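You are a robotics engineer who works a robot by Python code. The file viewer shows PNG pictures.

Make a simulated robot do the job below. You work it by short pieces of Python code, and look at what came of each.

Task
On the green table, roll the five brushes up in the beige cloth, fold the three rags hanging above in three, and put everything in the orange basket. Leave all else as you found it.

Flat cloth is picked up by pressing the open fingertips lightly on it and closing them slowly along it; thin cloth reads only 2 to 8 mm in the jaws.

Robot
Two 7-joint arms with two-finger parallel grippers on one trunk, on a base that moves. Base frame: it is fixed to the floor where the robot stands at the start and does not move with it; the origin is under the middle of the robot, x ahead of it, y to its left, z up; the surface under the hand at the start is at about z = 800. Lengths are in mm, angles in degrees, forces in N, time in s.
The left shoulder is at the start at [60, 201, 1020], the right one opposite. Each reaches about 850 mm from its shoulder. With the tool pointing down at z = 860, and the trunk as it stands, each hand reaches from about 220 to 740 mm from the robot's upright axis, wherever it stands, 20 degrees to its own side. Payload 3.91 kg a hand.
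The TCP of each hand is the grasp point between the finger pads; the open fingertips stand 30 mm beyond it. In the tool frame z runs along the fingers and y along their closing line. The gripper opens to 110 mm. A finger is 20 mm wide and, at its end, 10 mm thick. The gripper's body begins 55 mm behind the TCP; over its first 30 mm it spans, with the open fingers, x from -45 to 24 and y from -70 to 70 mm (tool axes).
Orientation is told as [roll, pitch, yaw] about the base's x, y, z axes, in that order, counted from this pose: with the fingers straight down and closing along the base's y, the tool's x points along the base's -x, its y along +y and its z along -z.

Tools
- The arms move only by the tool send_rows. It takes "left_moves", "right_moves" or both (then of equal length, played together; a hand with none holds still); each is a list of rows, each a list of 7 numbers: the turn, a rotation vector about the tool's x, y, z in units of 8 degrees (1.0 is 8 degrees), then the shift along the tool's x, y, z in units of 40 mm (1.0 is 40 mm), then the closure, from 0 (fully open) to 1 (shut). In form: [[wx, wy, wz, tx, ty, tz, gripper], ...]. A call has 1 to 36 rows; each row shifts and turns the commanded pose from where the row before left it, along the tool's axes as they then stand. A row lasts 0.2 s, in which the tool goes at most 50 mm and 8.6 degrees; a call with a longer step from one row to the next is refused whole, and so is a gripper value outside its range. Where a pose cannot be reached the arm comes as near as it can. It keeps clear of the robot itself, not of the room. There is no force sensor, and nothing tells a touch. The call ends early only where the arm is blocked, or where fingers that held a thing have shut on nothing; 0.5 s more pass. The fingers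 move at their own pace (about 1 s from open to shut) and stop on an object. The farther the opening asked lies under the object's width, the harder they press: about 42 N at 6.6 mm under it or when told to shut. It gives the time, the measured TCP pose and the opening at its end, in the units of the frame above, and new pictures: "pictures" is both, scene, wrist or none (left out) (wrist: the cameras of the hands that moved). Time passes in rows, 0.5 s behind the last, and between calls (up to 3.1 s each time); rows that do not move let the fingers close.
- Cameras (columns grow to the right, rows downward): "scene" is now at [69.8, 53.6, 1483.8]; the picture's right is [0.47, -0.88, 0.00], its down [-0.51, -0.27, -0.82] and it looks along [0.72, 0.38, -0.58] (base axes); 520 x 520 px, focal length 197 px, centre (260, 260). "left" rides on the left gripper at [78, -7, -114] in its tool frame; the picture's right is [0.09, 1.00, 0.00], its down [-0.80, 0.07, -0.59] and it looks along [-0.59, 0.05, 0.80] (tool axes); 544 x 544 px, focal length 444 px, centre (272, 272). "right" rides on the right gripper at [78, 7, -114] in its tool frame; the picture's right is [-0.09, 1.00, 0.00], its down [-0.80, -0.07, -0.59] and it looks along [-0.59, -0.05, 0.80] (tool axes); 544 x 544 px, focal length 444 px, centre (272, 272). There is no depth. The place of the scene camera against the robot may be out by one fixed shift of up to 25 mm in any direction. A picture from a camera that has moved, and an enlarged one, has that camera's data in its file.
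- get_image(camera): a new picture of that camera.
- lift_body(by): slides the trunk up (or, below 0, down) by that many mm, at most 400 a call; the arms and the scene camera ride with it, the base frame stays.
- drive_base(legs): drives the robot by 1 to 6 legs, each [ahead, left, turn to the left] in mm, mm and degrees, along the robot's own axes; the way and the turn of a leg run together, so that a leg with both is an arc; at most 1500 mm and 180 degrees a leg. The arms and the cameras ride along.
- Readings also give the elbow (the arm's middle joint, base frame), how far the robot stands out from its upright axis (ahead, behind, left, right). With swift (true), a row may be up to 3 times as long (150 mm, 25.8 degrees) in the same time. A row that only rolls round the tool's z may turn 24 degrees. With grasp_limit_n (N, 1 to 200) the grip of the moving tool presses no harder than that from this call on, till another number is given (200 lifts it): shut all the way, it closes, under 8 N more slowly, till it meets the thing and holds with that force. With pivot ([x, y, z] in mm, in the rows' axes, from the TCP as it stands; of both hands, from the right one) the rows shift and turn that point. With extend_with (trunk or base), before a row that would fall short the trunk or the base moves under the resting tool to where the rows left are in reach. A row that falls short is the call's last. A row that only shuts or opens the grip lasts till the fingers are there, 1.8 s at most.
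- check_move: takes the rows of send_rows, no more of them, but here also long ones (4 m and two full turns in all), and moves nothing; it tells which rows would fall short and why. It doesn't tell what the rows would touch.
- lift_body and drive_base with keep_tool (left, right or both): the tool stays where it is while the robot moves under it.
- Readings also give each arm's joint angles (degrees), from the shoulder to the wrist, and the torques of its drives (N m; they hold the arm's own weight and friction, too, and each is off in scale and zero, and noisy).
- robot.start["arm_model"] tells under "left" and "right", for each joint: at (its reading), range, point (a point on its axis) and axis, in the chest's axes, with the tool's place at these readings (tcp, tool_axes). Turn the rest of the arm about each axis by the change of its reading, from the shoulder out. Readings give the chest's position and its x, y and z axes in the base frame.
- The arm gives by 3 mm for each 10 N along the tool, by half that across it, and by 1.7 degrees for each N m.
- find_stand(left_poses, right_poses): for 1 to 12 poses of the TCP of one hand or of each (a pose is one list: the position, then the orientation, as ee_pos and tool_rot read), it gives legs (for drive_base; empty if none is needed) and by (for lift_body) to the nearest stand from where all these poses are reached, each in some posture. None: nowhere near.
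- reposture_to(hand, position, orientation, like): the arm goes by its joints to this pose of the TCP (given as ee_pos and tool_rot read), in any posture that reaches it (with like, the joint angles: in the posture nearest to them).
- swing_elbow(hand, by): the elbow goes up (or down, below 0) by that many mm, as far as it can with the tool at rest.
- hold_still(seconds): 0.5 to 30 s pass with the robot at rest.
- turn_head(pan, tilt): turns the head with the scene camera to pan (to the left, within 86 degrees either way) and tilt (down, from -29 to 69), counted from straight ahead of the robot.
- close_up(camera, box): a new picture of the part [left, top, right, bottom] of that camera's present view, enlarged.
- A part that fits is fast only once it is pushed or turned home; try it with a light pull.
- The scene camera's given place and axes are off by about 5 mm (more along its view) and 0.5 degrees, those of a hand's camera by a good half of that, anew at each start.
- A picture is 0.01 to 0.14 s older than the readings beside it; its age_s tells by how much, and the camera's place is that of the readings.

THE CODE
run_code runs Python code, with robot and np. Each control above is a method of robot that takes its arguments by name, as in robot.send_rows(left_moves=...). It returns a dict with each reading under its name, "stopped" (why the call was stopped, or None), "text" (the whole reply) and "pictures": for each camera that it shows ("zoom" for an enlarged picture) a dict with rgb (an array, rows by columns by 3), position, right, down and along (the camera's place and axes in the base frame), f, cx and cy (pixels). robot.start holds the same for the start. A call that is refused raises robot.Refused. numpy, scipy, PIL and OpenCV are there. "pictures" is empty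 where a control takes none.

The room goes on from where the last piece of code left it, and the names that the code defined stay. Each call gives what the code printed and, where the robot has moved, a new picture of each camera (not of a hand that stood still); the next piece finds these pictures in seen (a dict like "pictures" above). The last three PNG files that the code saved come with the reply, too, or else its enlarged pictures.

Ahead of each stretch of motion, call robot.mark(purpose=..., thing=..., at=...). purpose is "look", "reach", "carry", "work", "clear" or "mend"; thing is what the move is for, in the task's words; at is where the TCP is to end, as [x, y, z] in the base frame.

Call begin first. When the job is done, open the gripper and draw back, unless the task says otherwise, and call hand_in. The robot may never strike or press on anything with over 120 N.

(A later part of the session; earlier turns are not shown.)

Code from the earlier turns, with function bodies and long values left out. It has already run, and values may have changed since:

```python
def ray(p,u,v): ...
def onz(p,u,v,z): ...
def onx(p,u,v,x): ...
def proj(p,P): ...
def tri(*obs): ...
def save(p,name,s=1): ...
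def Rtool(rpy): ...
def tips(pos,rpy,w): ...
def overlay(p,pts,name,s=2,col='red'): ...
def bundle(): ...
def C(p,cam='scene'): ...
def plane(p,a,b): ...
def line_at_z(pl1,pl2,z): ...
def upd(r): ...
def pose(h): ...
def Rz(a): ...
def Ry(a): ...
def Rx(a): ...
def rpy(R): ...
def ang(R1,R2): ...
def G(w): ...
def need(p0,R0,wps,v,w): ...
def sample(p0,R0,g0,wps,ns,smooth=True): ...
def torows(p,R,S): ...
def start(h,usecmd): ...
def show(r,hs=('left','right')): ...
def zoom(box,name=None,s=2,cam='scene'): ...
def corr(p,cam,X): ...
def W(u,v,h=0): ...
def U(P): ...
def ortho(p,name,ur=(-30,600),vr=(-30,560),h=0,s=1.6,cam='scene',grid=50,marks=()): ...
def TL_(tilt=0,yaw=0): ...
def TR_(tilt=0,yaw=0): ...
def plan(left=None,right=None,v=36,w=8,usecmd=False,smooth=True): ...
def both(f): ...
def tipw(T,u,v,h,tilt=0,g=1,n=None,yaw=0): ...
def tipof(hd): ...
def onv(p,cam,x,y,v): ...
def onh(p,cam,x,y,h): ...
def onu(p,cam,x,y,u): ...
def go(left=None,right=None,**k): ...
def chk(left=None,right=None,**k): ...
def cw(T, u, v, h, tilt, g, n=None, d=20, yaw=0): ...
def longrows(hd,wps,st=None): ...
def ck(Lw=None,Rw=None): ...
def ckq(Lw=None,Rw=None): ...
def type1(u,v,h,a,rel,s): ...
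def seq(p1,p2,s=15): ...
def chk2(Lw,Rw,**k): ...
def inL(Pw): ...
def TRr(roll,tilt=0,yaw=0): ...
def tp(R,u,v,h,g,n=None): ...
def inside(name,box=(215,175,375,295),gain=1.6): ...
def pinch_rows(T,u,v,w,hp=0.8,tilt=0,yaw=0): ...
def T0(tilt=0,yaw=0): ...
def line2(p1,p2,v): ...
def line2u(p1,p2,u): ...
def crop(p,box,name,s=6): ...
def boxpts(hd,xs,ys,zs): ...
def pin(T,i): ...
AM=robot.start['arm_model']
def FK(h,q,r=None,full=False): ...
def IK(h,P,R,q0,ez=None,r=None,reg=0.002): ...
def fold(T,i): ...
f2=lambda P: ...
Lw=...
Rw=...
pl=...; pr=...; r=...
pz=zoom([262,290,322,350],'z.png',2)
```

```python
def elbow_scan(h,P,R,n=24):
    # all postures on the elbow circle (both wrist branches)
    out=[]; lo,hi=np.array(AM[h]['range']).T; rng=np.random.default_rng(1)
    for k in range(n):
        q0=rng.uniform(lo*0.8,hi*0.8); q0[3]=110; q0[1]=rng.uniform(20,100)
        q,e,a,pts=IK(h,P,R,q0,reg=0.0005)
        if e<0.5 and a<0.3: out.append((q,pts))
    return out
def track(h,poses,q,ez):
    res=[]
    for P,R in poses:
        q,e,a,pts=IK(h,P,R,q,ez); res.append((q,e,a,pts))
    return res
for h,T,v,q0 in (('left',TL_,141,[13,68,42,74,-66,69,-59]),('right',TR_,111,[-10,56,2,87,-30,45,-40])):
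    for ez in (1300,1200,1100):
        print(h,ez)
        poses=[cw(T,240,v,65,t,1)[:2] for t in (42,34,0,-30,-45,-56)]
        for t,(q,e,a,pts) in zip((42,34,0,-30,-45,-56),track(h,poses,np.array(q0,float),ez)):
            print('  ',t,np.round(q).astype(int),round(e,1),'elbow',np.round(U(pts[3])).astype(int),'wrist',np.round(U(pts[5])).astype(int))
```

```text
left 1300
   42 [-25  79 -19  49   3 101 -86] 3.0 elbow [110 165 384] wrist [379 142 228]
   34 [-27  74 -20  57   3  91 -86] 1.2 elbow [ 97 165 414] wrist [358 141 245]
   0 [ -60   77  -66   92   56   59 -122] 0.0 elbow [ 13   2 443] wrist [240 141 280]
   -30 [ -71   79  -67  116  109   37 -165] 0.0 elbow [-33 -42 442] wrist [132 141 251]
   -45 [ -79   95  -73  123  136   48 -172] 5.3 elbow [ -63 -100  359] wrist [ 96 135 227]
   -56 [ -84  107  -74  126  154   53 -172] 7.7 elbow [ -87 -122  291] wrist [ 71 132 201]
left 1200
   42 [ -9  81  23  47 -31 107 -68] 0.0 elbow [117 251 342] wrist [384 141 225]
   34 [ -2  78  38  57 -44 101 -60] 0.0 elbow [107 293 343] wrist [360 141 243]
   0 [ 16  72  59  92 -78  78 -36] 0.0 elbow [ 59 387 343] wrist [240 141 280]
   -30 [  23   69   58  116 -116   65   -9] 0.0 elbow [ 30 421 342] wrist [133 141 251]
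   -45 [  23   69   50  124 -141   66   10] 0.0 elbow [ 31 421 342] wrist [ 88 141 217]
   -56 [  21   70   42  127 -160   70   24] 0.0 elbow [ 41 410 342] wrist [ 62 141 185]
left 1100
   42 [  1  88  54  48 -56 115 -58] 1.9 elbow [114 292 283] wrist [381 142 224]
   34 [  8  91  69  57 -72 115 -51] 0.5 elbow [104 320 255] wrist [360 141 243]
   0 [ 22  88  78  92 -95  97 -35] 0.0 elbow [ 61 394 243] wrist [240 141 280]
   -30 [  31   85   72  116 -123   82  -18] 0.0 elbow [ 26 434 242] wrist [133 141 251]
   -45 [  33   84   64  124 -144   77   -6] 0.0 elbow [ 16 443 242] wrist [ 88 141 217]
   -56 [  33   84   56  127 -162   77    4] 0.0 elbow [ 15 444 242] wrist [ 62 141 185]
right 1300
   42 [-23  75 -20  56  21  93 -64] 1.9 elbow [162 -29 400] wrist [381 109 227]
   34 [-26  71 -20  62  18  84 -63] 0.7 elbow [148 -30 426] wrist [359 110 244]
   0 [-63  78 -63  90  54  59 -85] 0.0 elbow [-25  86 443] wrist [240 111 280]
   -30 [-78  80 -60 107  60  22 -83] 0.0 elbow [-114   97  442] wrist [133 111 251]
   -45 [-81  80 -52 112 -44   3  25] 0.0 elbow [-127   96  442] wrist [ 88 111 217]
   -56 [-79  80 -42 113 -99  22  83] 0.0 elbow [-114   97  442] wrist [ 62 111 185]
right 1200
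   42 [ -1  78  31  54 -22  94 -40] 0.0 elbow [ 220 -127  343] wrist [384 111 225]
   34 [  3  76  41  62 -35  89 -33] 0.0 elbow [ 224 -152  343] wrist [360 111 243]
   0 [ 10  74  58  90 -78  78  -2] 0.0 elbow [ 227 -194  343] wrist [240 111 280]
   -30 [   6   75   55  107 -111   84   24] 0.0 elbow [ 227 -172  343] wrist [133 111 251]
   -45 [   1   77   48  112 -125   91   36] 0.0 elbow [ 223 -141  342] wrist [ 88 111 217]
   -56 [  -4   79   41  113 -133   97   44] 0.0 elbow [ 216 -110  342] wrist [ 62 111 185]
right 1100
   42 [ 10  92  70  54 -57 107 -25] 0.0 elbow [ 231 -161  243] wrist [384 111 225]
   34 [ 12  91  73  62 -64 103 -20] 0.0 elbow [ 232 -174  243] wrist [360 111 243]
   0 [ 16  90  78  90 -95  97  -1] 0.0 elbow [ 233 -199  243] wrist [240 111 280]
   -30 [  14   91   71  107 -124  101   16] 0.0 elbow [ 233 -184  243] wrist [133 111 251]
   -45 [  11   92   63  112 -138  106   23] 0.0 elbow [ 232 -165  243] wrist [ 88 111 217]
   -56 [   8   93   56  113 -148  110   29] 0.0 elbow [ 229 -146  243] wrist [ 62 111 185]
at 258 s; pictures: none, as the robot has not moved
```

```python
pz=zoom([228,320,318,410],'z0.png',2)
Lw=[tipw(TL_,226.5,227,37,-51,G(14),1),tipw(TL_,208,228,44,-49,G(16),2),tipw(TL_,160,228,55,-28,G(22),3),tipw(TL_,100,224,42,-4,G(24),4)]
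Rw=[tp(TRr(0,-59),198,26,36,G(14),1),tp(TRr(0,-57),178,26,42,G(16),2),tp(TRr(0,-33),145,27,55,G(22),3),tp(TRr(0,-4),95,30,42,G(24),4)]
if chk2(Lw,Rw):
    robot.mark(purpose='reach',thing='beige cloth',at=list(Lw[-1][0]))
    r=go(Lw,Rw,pictures='wrist'); pr=r['pictures']['right']; pl=r['pictures']['left']; save(pr,'r0.png',1.5); save(pl,'l0.png',1.5); print(tipof('left'),tipof('right'))
    pz=zoom([225,280,335,390],'z.png',2)
```

```text
10 every row is in reach
left err [-0.2  0.9  0.8] ang 0.3
right err [-1.3 -0.8 -1.1] ang 0.4
t 262.2 stopped None
left [496.4, 488.8, 930.2] [3.7, -0.1, -94.6] w 23.7 q [-26.2, 35.3, -20.5, 126.4, -22.0, 20.8, -75.9] tq [-3.88, -8.61, 0.43, -3.15, 0.03, -0.14, 0.02] elb [358.0, 527.0, 1419.0]
right [474.7, 294.2, 928.3] [-4.2, -0.3, 85.5] w 24.6 q [-70.9, 52.6, -42.5, 127.9, 36.9, 23.1, -72.8] tq [-2.64, -10.01, -1.62, -2.78, -0.01, -0.07, -0.01] elb [317.0, 266.0, 1411.0]
[ 99.6 224.8  42.8] [93.9 29.3 40.9]
at 262 s; pictures: scene, right, left, r0.png, l0.png, z.png
```

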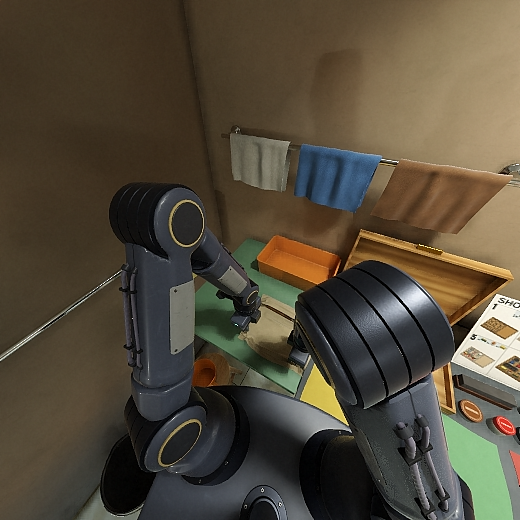

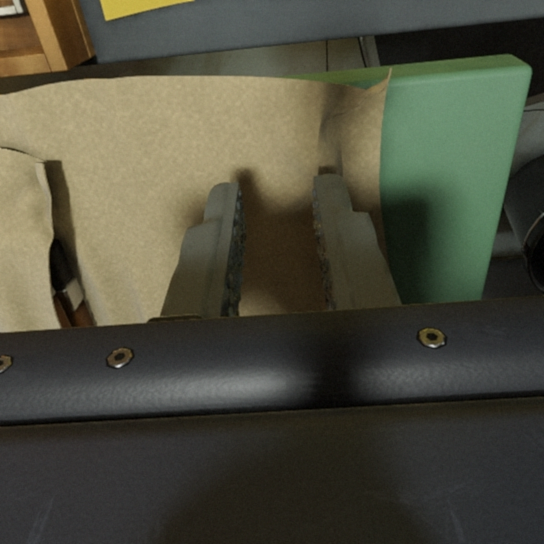

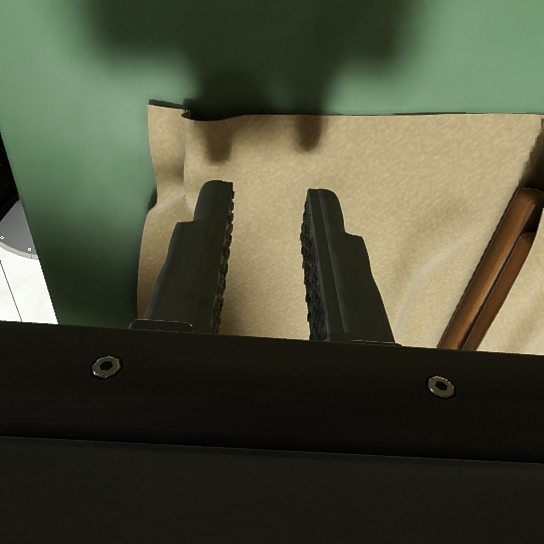

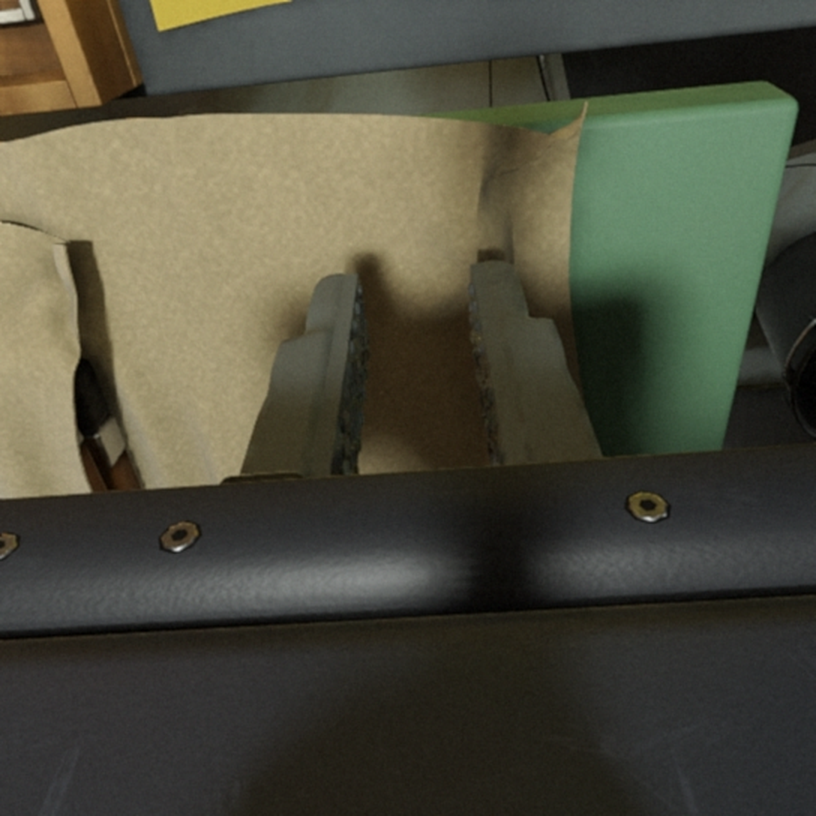

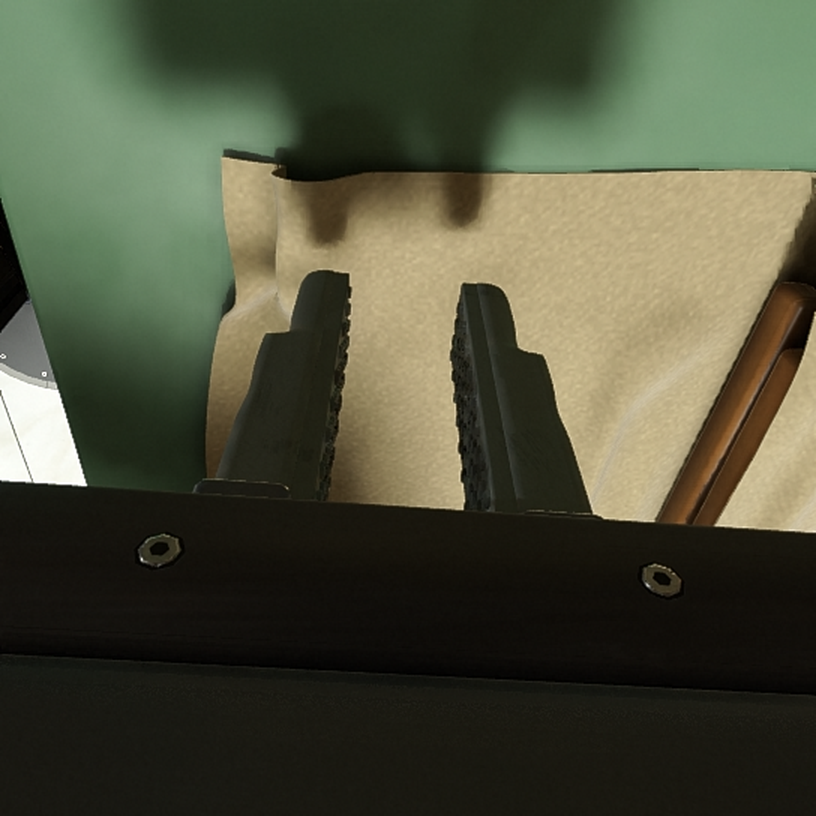

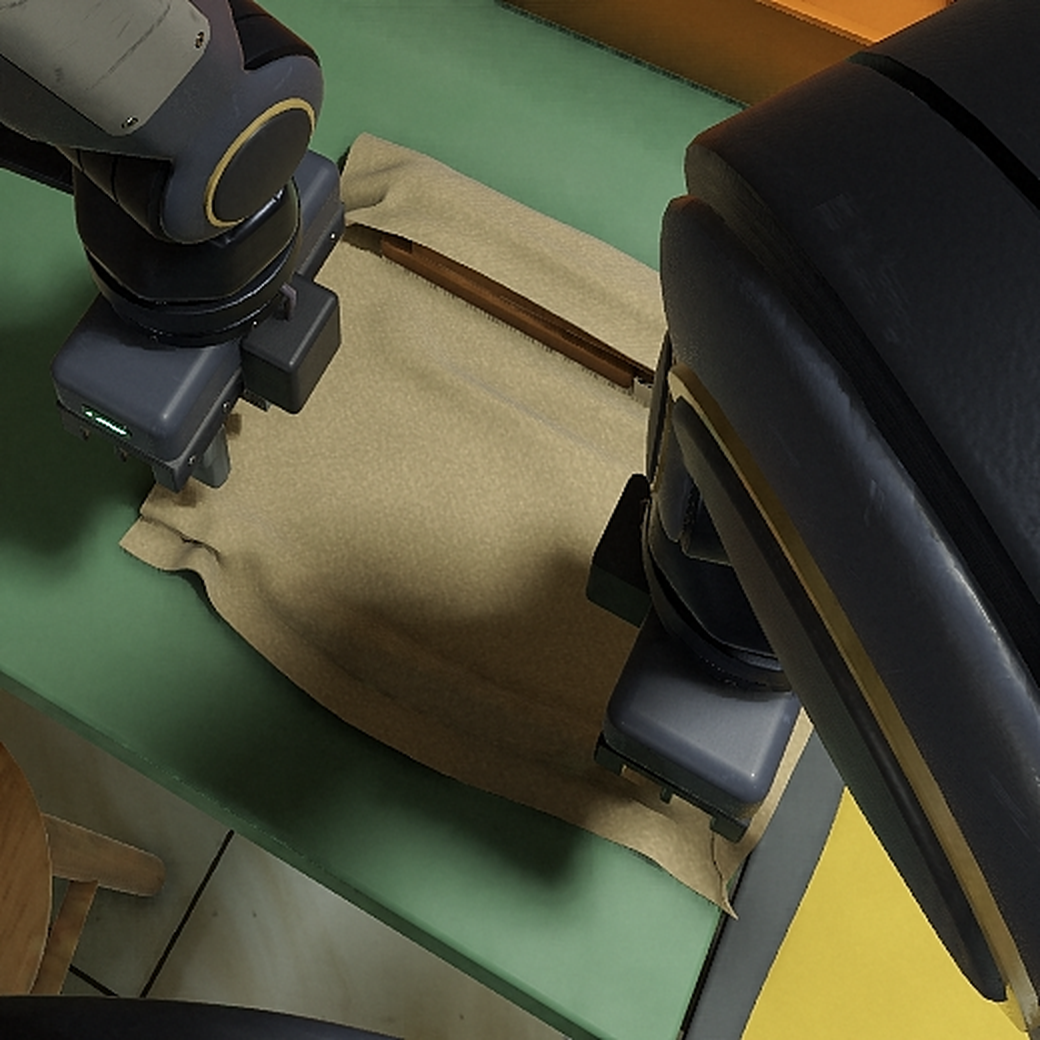

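```python
print('L edge',[f2(onh(pl,'left',x/1.5,y/1.5,2.5)) for x,y in [(222,157),(228,230),(236,275),(220,330),(208,400),(207,460)]])
print('L ridge',[f2(onh(pl,'left',x/1.5,y/1.5,8)) for x,y in [(276,170),(276,240),(275,290)]], 'side',[f2(onh(pl,'left',x/1.5,y/1.5,2.5)) for x,y in [(400,172),(600,172),(800,172)]])
print('L stack near bottom',[f2(onh(pl,'left',x/1.5,y/1.5,3)) for x,y in [(775,295),(660,520)]])
print('R edge',[f2(onh(pr,'right',x/1.5,y/1.5,2.5)) for x,y in [(584,110),(574,190),(570,270),(575,340),(590,410)]])
print('R ridge',[f2(onh(pr,'right',x/1.5,y/1.5,8)) for x,y in [(495,180),(495,240)]],'side',[f2(onh(pr,'right',x/1.5,y/1.5,2.5)) for x,y in [(100,125),(250,113),(400,116),(540,132)]])
print('R stack near bottom',[f2(onh(pr,'right',x/1.5,y/1.5,3)) for x,y in [(98,370),(125,440),(143,488)]])
pz2=zoom([250,282,305,337],'z.png',2)
# flap edge: scene ray against left camera
for (xs,ys) in [(410,240),(500,280),(600,340)]:
    print([ (h,f2(onh(pz,'scene',xs/2,ys/2,h))) for h in (22,28,34)])
print([ (h,f2(onh(pl,'left',800/1.5,360/1.5,h)),f2(onh(pl,'left',735/1.5,490/1.5,h))) for h in (22,28,34)])
print([ (h,f2(onh(pr,'right',75/1.5,400/1.5,h)),f2(onh(pr,'right',90/1.5,488/1.5,h))) for h in (22,28,34)])
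```

```text
L edge [(54.3, 246.9), (54.4, 227.5), (55.7, 214.3), (49.8, 196.0), (44.0, 169.8), (41.4, 144.1)]
L ridge [(68.4, 246.3), (67.8, 227.8), (67.1, 213.0)] side [(99.8, 246.2), (153.1, 249.8), (208.5, 253.6)]
L stack near bottom [(217.2, 217.2), (212.7, 118.7)]
R edge [(51.6, -2.7), (53.0, 17.3), (52.8, 40.5), (50.1, 64.1), (43.6, 91.5)]
R ridge [(74.0, 11.3), (74.2, 27.7)] side [(177.2, -8.5), (136.2, -8.4), (97.6, -4.7), (62.3, 1.8)]
R stack near bottom [(207.6, 67.8), (209.2, 98.5), (210.6, 122.6)]
[(22, (218.5, 207.8)), (28, (215.1, 206.2)), (34, (211.7, 204.6))]
[(22, (220.4, 166.4)), (28, (217.0, 165.1)), (34, (213.5, 163.9))]
[(22, (216.0, 119.0)), (28, (212.6, 118.2)), (34, (209.2, 117.4))]
[(22, (219.8, 206.0), (220.8, 153.5)), (28, (214.6, 209.6), (215.6, 159.1)), (34, (209.5, 213.2), (210.4, 164.8))]
[(22, (205.8, 66.4), (216.0, 104.2)), (28, (201.1, 62.2), (210.8, 98.5)), (34, (196.3, 57.9), (205.7, 92.9))]
at 262 s; pictures: z.png
```

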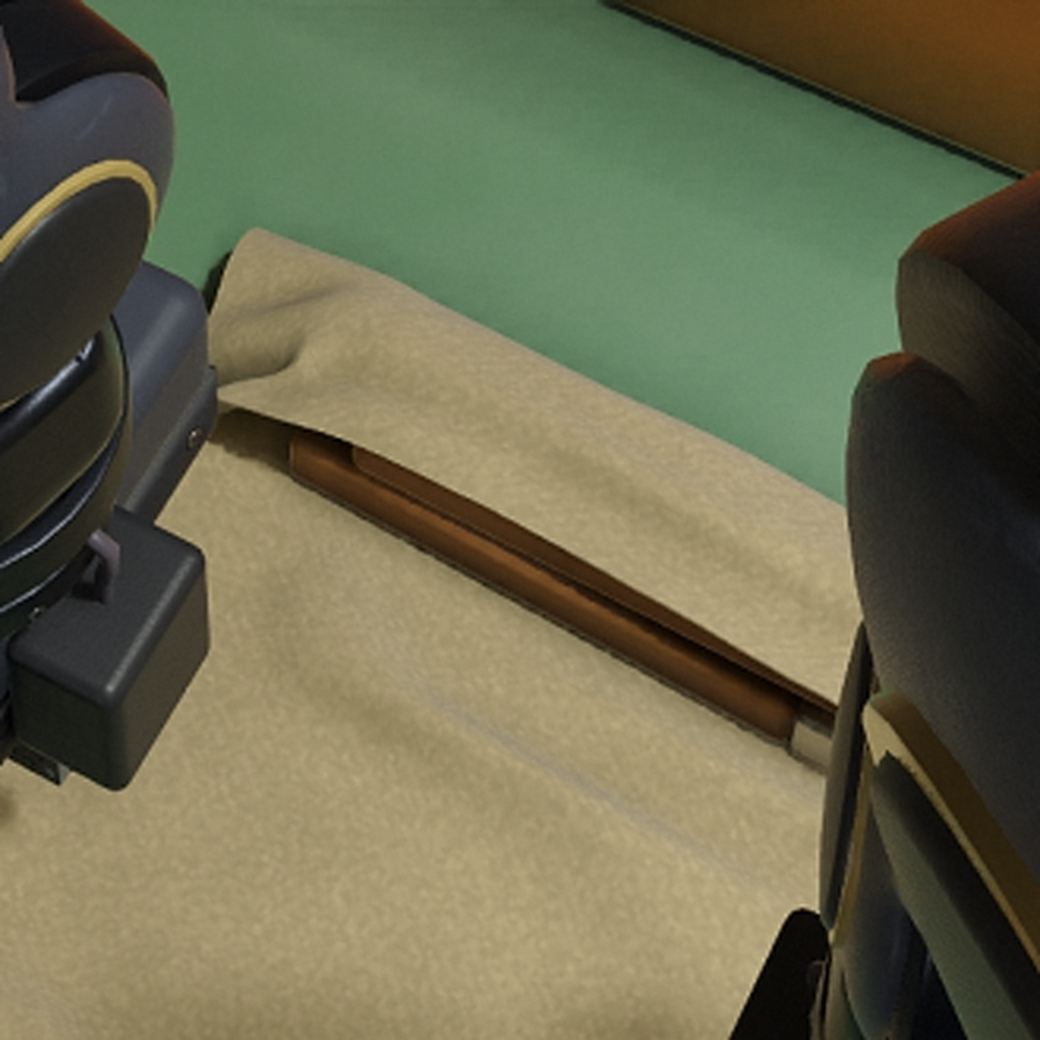

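```python
Lw=[tipw(TL_,72,229,18,0,G(21),2),tipw(TL_,70.5,230,7,0,G(21),2),tipw(TL_,70.5,230,0.8,0,G(21),2),tipw(TL_,70.5,230,0.8,0,G(21),1),tipw(TL_,70.5,230,0.8,0,G(13),1),tipw(TL_,70.5,230,0.8,0,1,1)]
Rw=[tipw(TR_,74,25,18,0,G(24),2),tipw(TR_,72.5,24.5,8,0,G(24),2),tipw(TR_,72.5,24.5,1.8,0,G(24),2),tipw(TR_,72.5,24.5,1.8,0,G(24),1),tipw(TR_,72.5,24.5,1.8,0,G(14),1),tipw(TR_,72.5,24.5,1.8,0,1,1)]
if chk2(Lw,Rw):
    robot.mark(purpose='reach',thing='beige cloth',at=list(Lw[-1][0]))
    r=go(Lw,Rw,smooth=False,pictures='wrist',grasp_limit_n=30); pr=r['pictures']['right']; pl=r['pictures']['left']; save(pr,'r0.png',1.5); save(pl,'l0.png',1.5); print(tipof('left'),tipof('right'))
    pz=zoom([225,280,335,390],'z.png',2)
```

```text
9 every row is in reach
left err [-0.6  0.4  3.1] ang 0.3
right err [-1.6 -0.8  1.9] ang 0.3
t 266.7 stopped None
left [469.1, 496.5, 891.4] [-0.2, 0.2, -94.7] w 1.8 q [-23.4, 41.9, -21.4, 128.4, -23.2, 15.5, -75.8] tq [-2.81, -8.06, 0.25, -1.32, 0.01, 0.0, -0.03] elb [391.0, 521.0, 1398.0]
right [453.6, 290.3, 891.2] [0.1, -0.2, 85.2] w 2.1 q [-62.4, 56.0, -33.3, 128.8, 41.5, 17.9, -77.1] tq [-2.71, -8.74, -0.65, -1.06, -0.11, 0.13, -0.03] elb [358.0, 275.0, 1393.0]
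[ 69.7 230.4   3.9] [70.9 23.7  3.7]
at 268 s; pictures: scene, right, left, r0.png, l0.png, z.png
```

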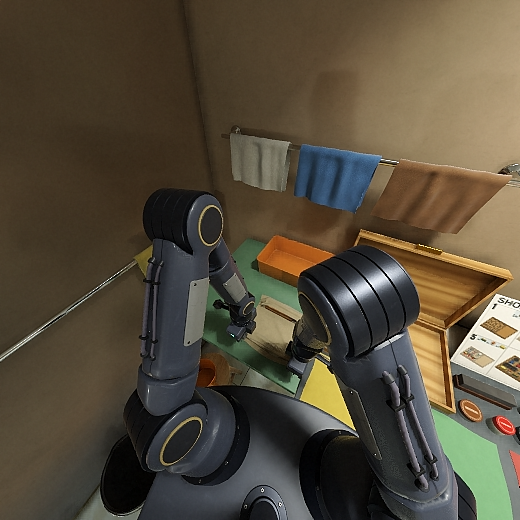

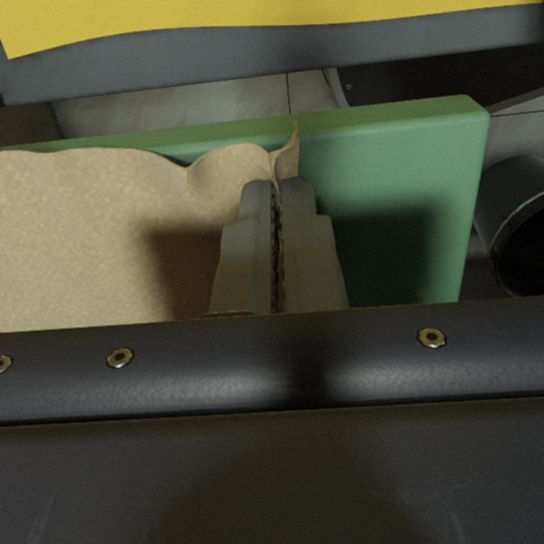

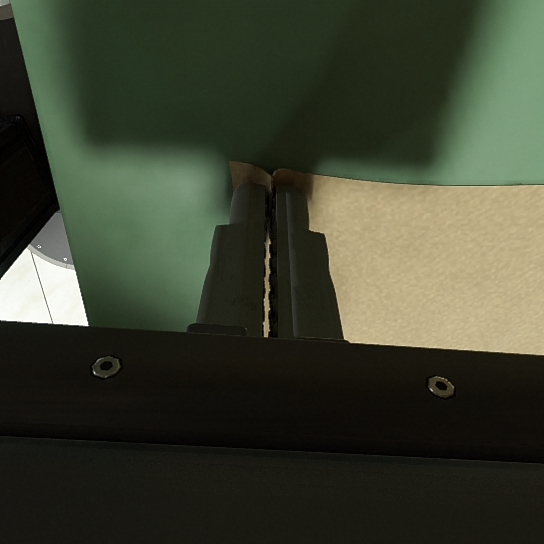

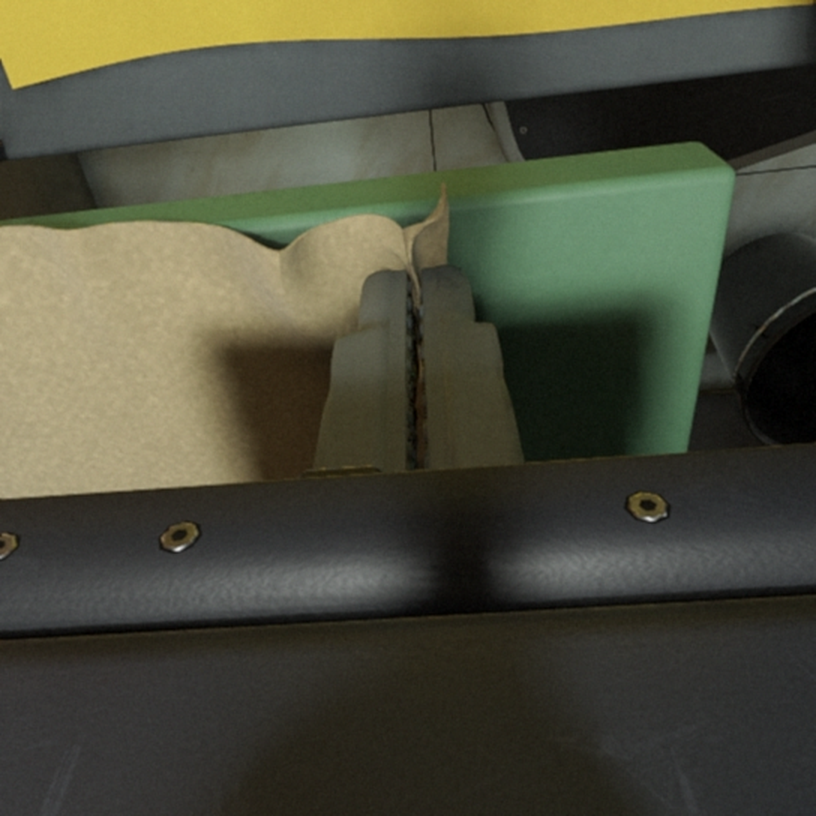

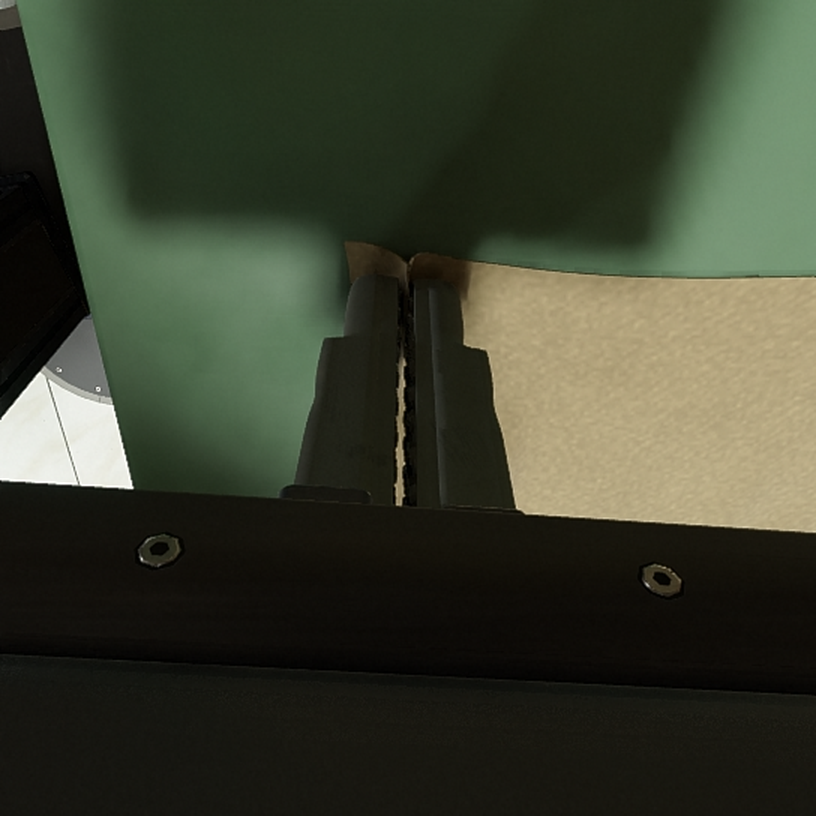

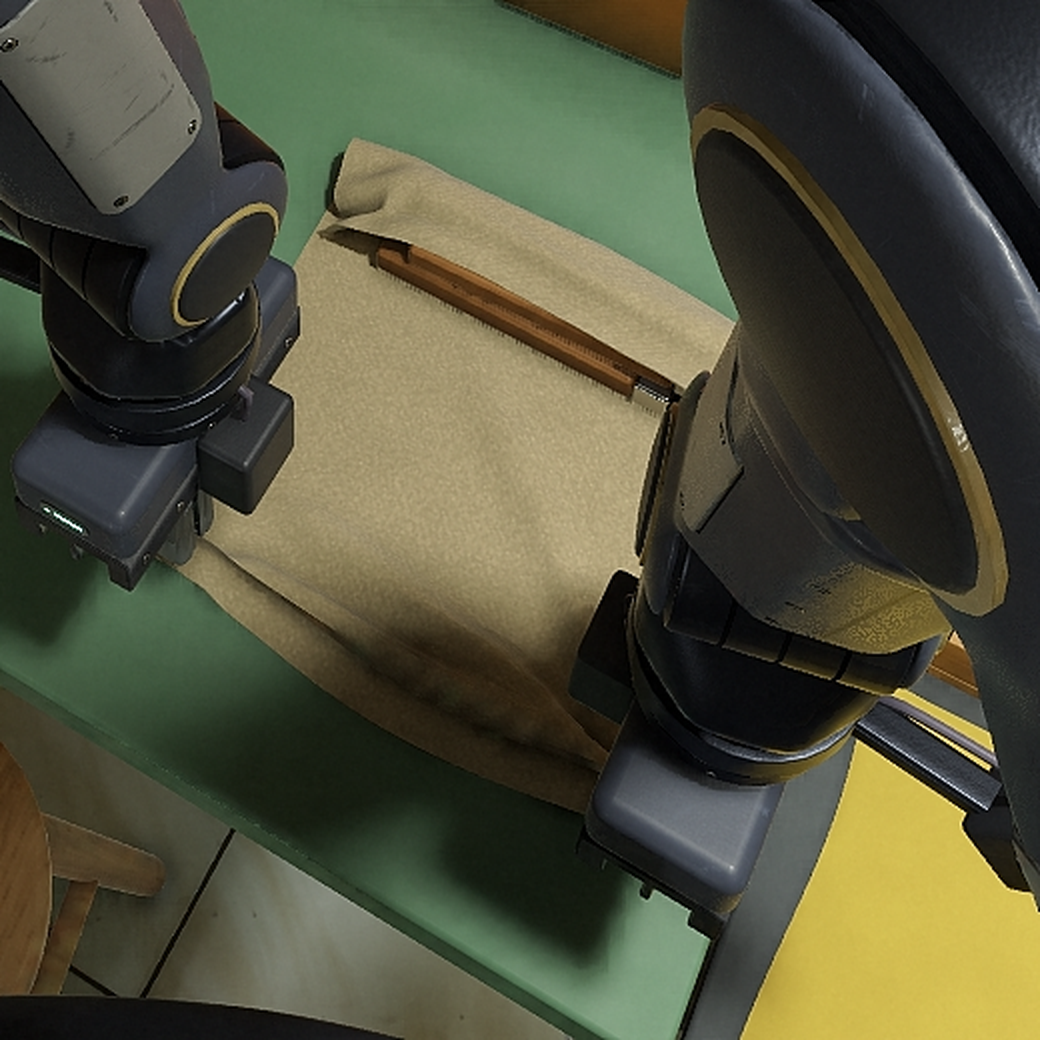

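```python
a=onh(pz,'scene',378/2,267/2,3); b=onh(pz,'scene',632/2,402/2,3); print(a,b)
sl=(a[0]-b[0])/(a[1]-b[1]); nL=a[0]+sl*(230-a[1]); nR=a[0]+sl*(24-a[1]); print(nL,nR,np.degrees(sl))
def arc(n,L,v0,u0):
    pts=[]
    for ph,(cu_,ch),used in [(14,(0,3),0),(42,(0,3),0),(72,(0,3),0),(102,(0,17),14),(128,(5,30),28),(150,(5,30),28),(163,(5,30),28)]:
        R=L-used-(3 if ph>100 else 0); u=n+cu_-R*np.cos(np.radians(ph)); h=ch+R*np.sin(np.radians(ph)); pts.append((u,v0-0.8*sl*(u-u0),h))
    return pts
tl=[3,8,13,18,21,23,24]; nn=[2,3,3,3,3,2,2]
AL=arc(nL,nL-69.7-4,230,70); AR=arc(nR,nR-70.9-3,24.5,71); print(np.round(AL),np.round(AR))
Lw=[tipw(TL_,*p,t,1,n) for p,t,n in zip(AL,tl,nn)]; Rw=[tipw(TR_,p[0]+1.4,p[1],p[2]+1,t,1,n) for p,t,n in zip(AR,tl,nn)]
if chk2(Lw,Rw):
    robot.mark(purpose='work',thing='beige cloth',at=list(Lw[-1][0]))
    r=go(Lw,Rw,pictures='wrist'); pr=r['pictures']['right']; pl=r['pictures']['left']; save(pr,'r0.png',1.5); save(pl,'l0.png',1.5); print(tipof('left'),tipof('right'))
    pz=zoom([245,265,340,360],'z.png',2)
```

```text
[210.4 218.3   3. ] [207.5  98.8   3. ]
210.70464822993915 205.60471187566986 1.4184700431309
[[ 78. 230.  36.]
 [109. 229.  95.]
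 [168. 228. 133.]
 [236. 227. 134.]
 [281. 226. 114.]
 [308. 225.  83.]
 [317. 225.  61.]] [[ 78.  24.  35.]
 [108.  24.  91.]
 [165.  23. 128.]
 [229.  21. 129.]
 [273.  21. 109.]
 [298.  20.  80.]
 [307.  20.  59.]]
18 every row is in reach
left err [ 0.2  0.3 -0.7] ang 0.4
right err [-1.3 -1.7 -1.8] ang 0.5
t 275.1 stopped None
left [727.5, 470.8, 945.2] [-24.3, -0.2, -94.8] w 1.8 q [-14.6, 77.6, -10.7, 34.7, -9.5, 96.5, -90.2] tq [-6.72, -19.02, 0.34, -6.22, -0.12, 0.35, 0.02] elb [512.0, 488.0, 1229.0]
right [700.8, 264.9, 943.5] [23.7, -0.4, 85.4] w 2.1 q [-28.6, 68.9, -44.0, 66.0, 28.6, 81.4, -82.2] tq [-6.43, -17.9, -2.02, -4.8, -0.08, 0.48, 0.0] elb [515.0, 235.0, 1298.0]
[317.1 225.4  60.4] [307.3  18.3  58.5]
at 275 s; pictures: scene, right, left, r0.png, l0.png, z.png
```

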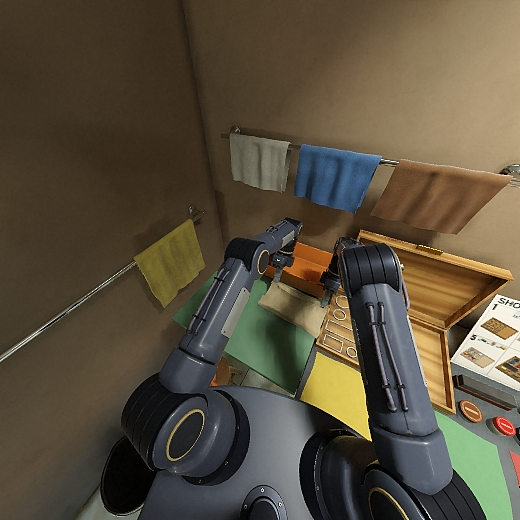

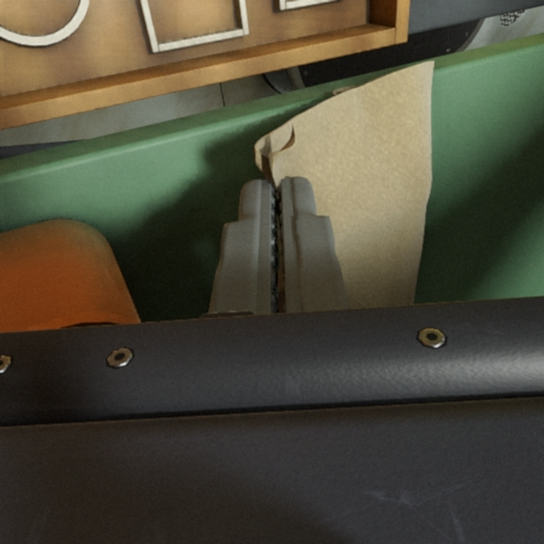

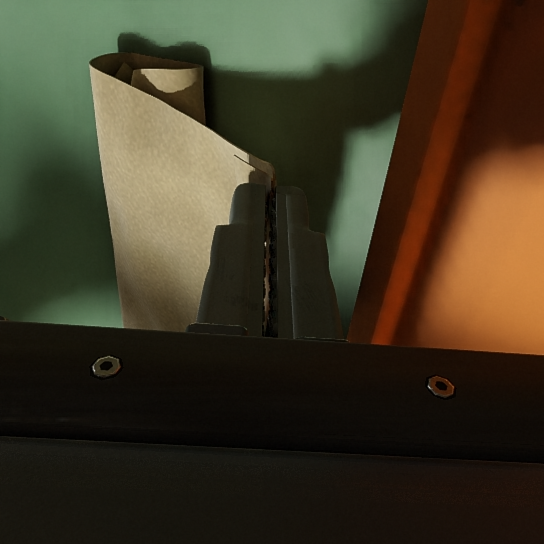

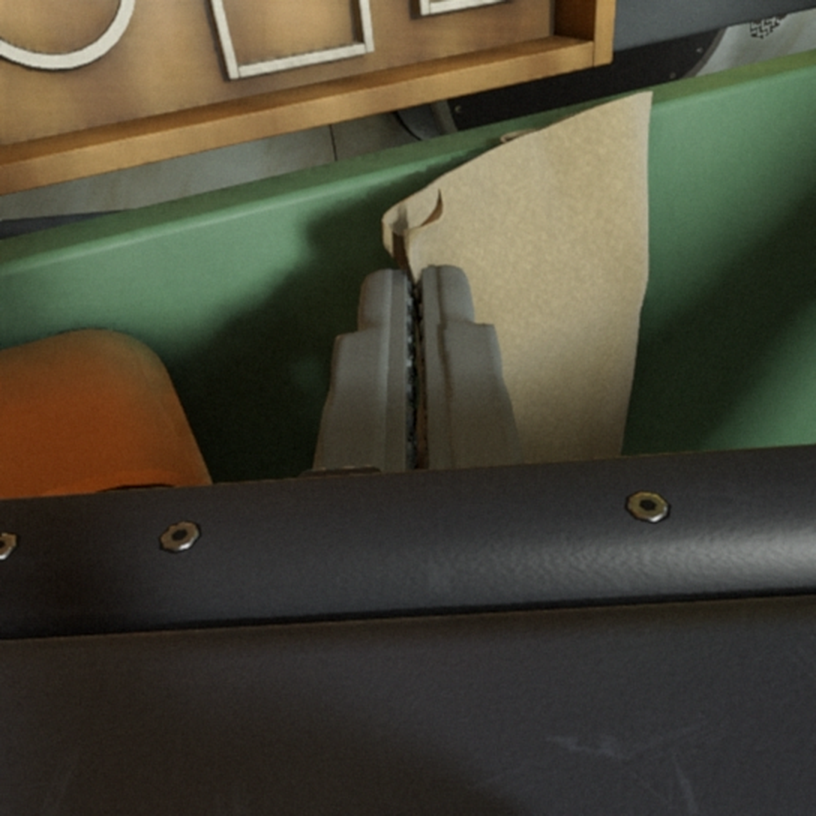

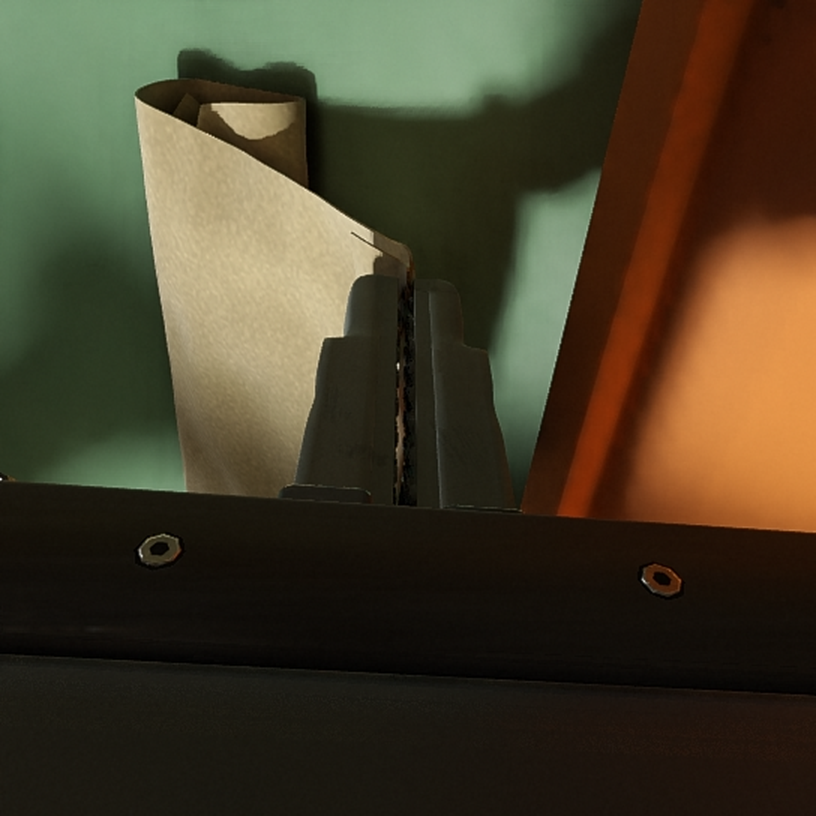

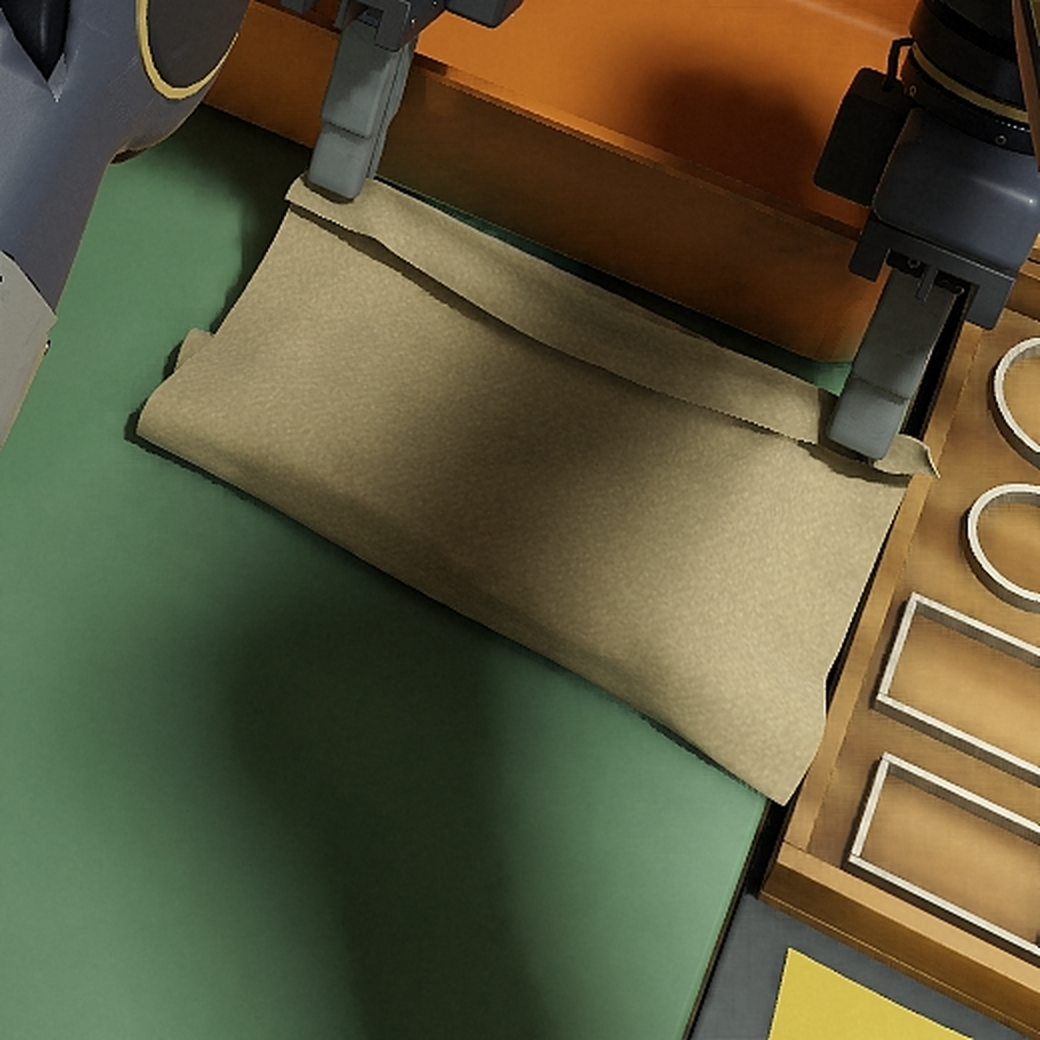

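```python
print('scene near fold',[f2(onh(pz,'scene',x/2,y/2,9)) for x,y in [(138,434),(250,498),(400,580),(550,660),(680,735),(785,803)]])
print('L cam near fold',[f2(onh(pl,'left',x/1.5,y/1.5,20)) for x,y in [(136,98),(148,200),(165,330),(186,488)]])
print('L cam inner far',[f2(onh(pl,'left',x/1.5,y/1.5,14)) for x,y in [(305,98),(307,188)]])
print('R cam near fold',[f2(onh(pr,'right',x/1.5,y/1.5,20)) for x,y in [(651,93),(648,200),(648,280),(635,380),(623,452)]])
print('L end section',[onv(pl,'left',x/1.5,y/1.5,252).round(0)[[0,2]] for x,y in [(136,98),(160,82),(200,80),(260,90),(305,98),(260,102),(203,104),(190,93),(175,112),(200,128),(300,185),(400,243)]])
z=zoom([100,30,220,150],'z.png',1.5,cam='left')
```

```text
scene near fold [(208.7, 251.1), (206.0, 202.1), (203.7, 140.5), (202.3, 82.8), (199.3, 34.5), (194.6, -3.5)]
L cam near fold [(207.6, 249.2), (206.3, 217.4), (205.0, 167.0), (203.1, 83.8)]
L cam inner far [(263.6, 257.4), (264.1, 232.2)]
R cam near fold [(210.0, -6.9), (205.8, 26.7), (201.1, 57.2), (200.7, 101.3), (201.8, 139.0)]
L end section [array([216.,  29.]), array([207.,   8.]), array([213.,  -3.]), array([235.,  -6.]), array([251.,  -7.]), array([244.,   7.]), array([234.,  21.]), array([223.,  13.]), array([234.,  34.]), array([249.,  42.]), array([292.,  63.]), array([323.,  79.])]
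at 275 s; pictures: z.png
```

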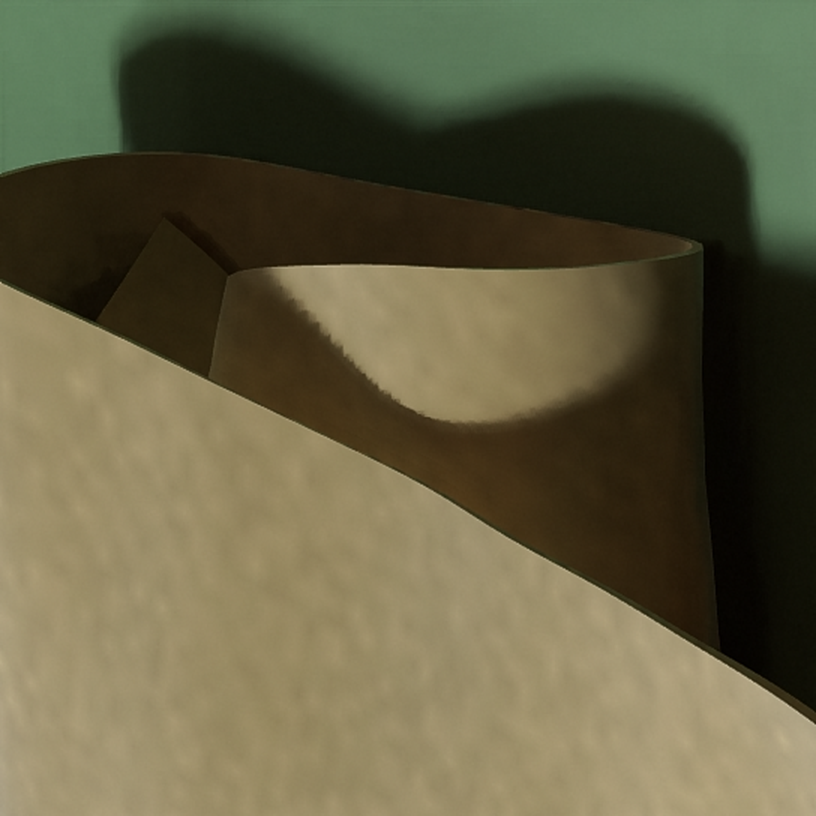

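```python
Lw=[tipw(TL_,317,225,61,24,G(15),1),tipw(TL_,326,222,92,20,G(25),2),tipw(TL_,280,170,95,8,G(60),3),tipw(TL_,229,128,52,0,G(74),3,-1.5)]
Rw=[tipw(TR_,308.4,20,60,24,G(15),1),tipw(TR_,318,17,92,20,G(25),2),tipw(TR_,315,-5,135,8,G(30),3),tipw(TR_,300,-25,165,0,G(30),3)]
if chk2(Lw,Rw):
    robot.mark(purpose='reach',thing='beige cloth with the brushes',at=list(Lw[-1][0]))
    r=go(Lw,Rw,pictures='wrist'); pr=r['pictures']['right']; pl=r['pictures']['left']; save(pr,'r0.png',1.5); save(pl,'l0.png',1.5); print(tipof('left'),tipof('right'))
    pz=zoom([245,265,340,360],'z.png',2)
```

```text
9 every row is in reach
left err [ 0.2  0.5 -0.1] ang 0.3
right err [-1.  -2.4 -1.6] ang 0.4
t 278.4 stopped None
left [619.7, 382.2, 939.4] [-0.3, -0.1, -96.1] w 73.6 q [-31.9, 52.1, -12.9, 94.4, -11.9, 43.2, -74.1] tq [-4.22, -14.48, 0.92, -4.45, 0.0, 0.01, -0.06] elb [422.0, 463.0, 1374.0]
right [677.0, 221.1, 1050.9] [0.1, -0.4, 85.5] w 31.1 q [-48.5, 46.4, -56.1, 91.9, 20.2, 60.1, -82.9] tq [-4.65, -11.28, -2.0, -6.04, 0.0, 0.07, -0.02] elb [404.0, 206.0, 1412.0]
[229.  128.4  51.9] [299.1 -27.3 163.4]
at 278 s; pictures: scene, right, left, r0.png, l0.png, z.png
```

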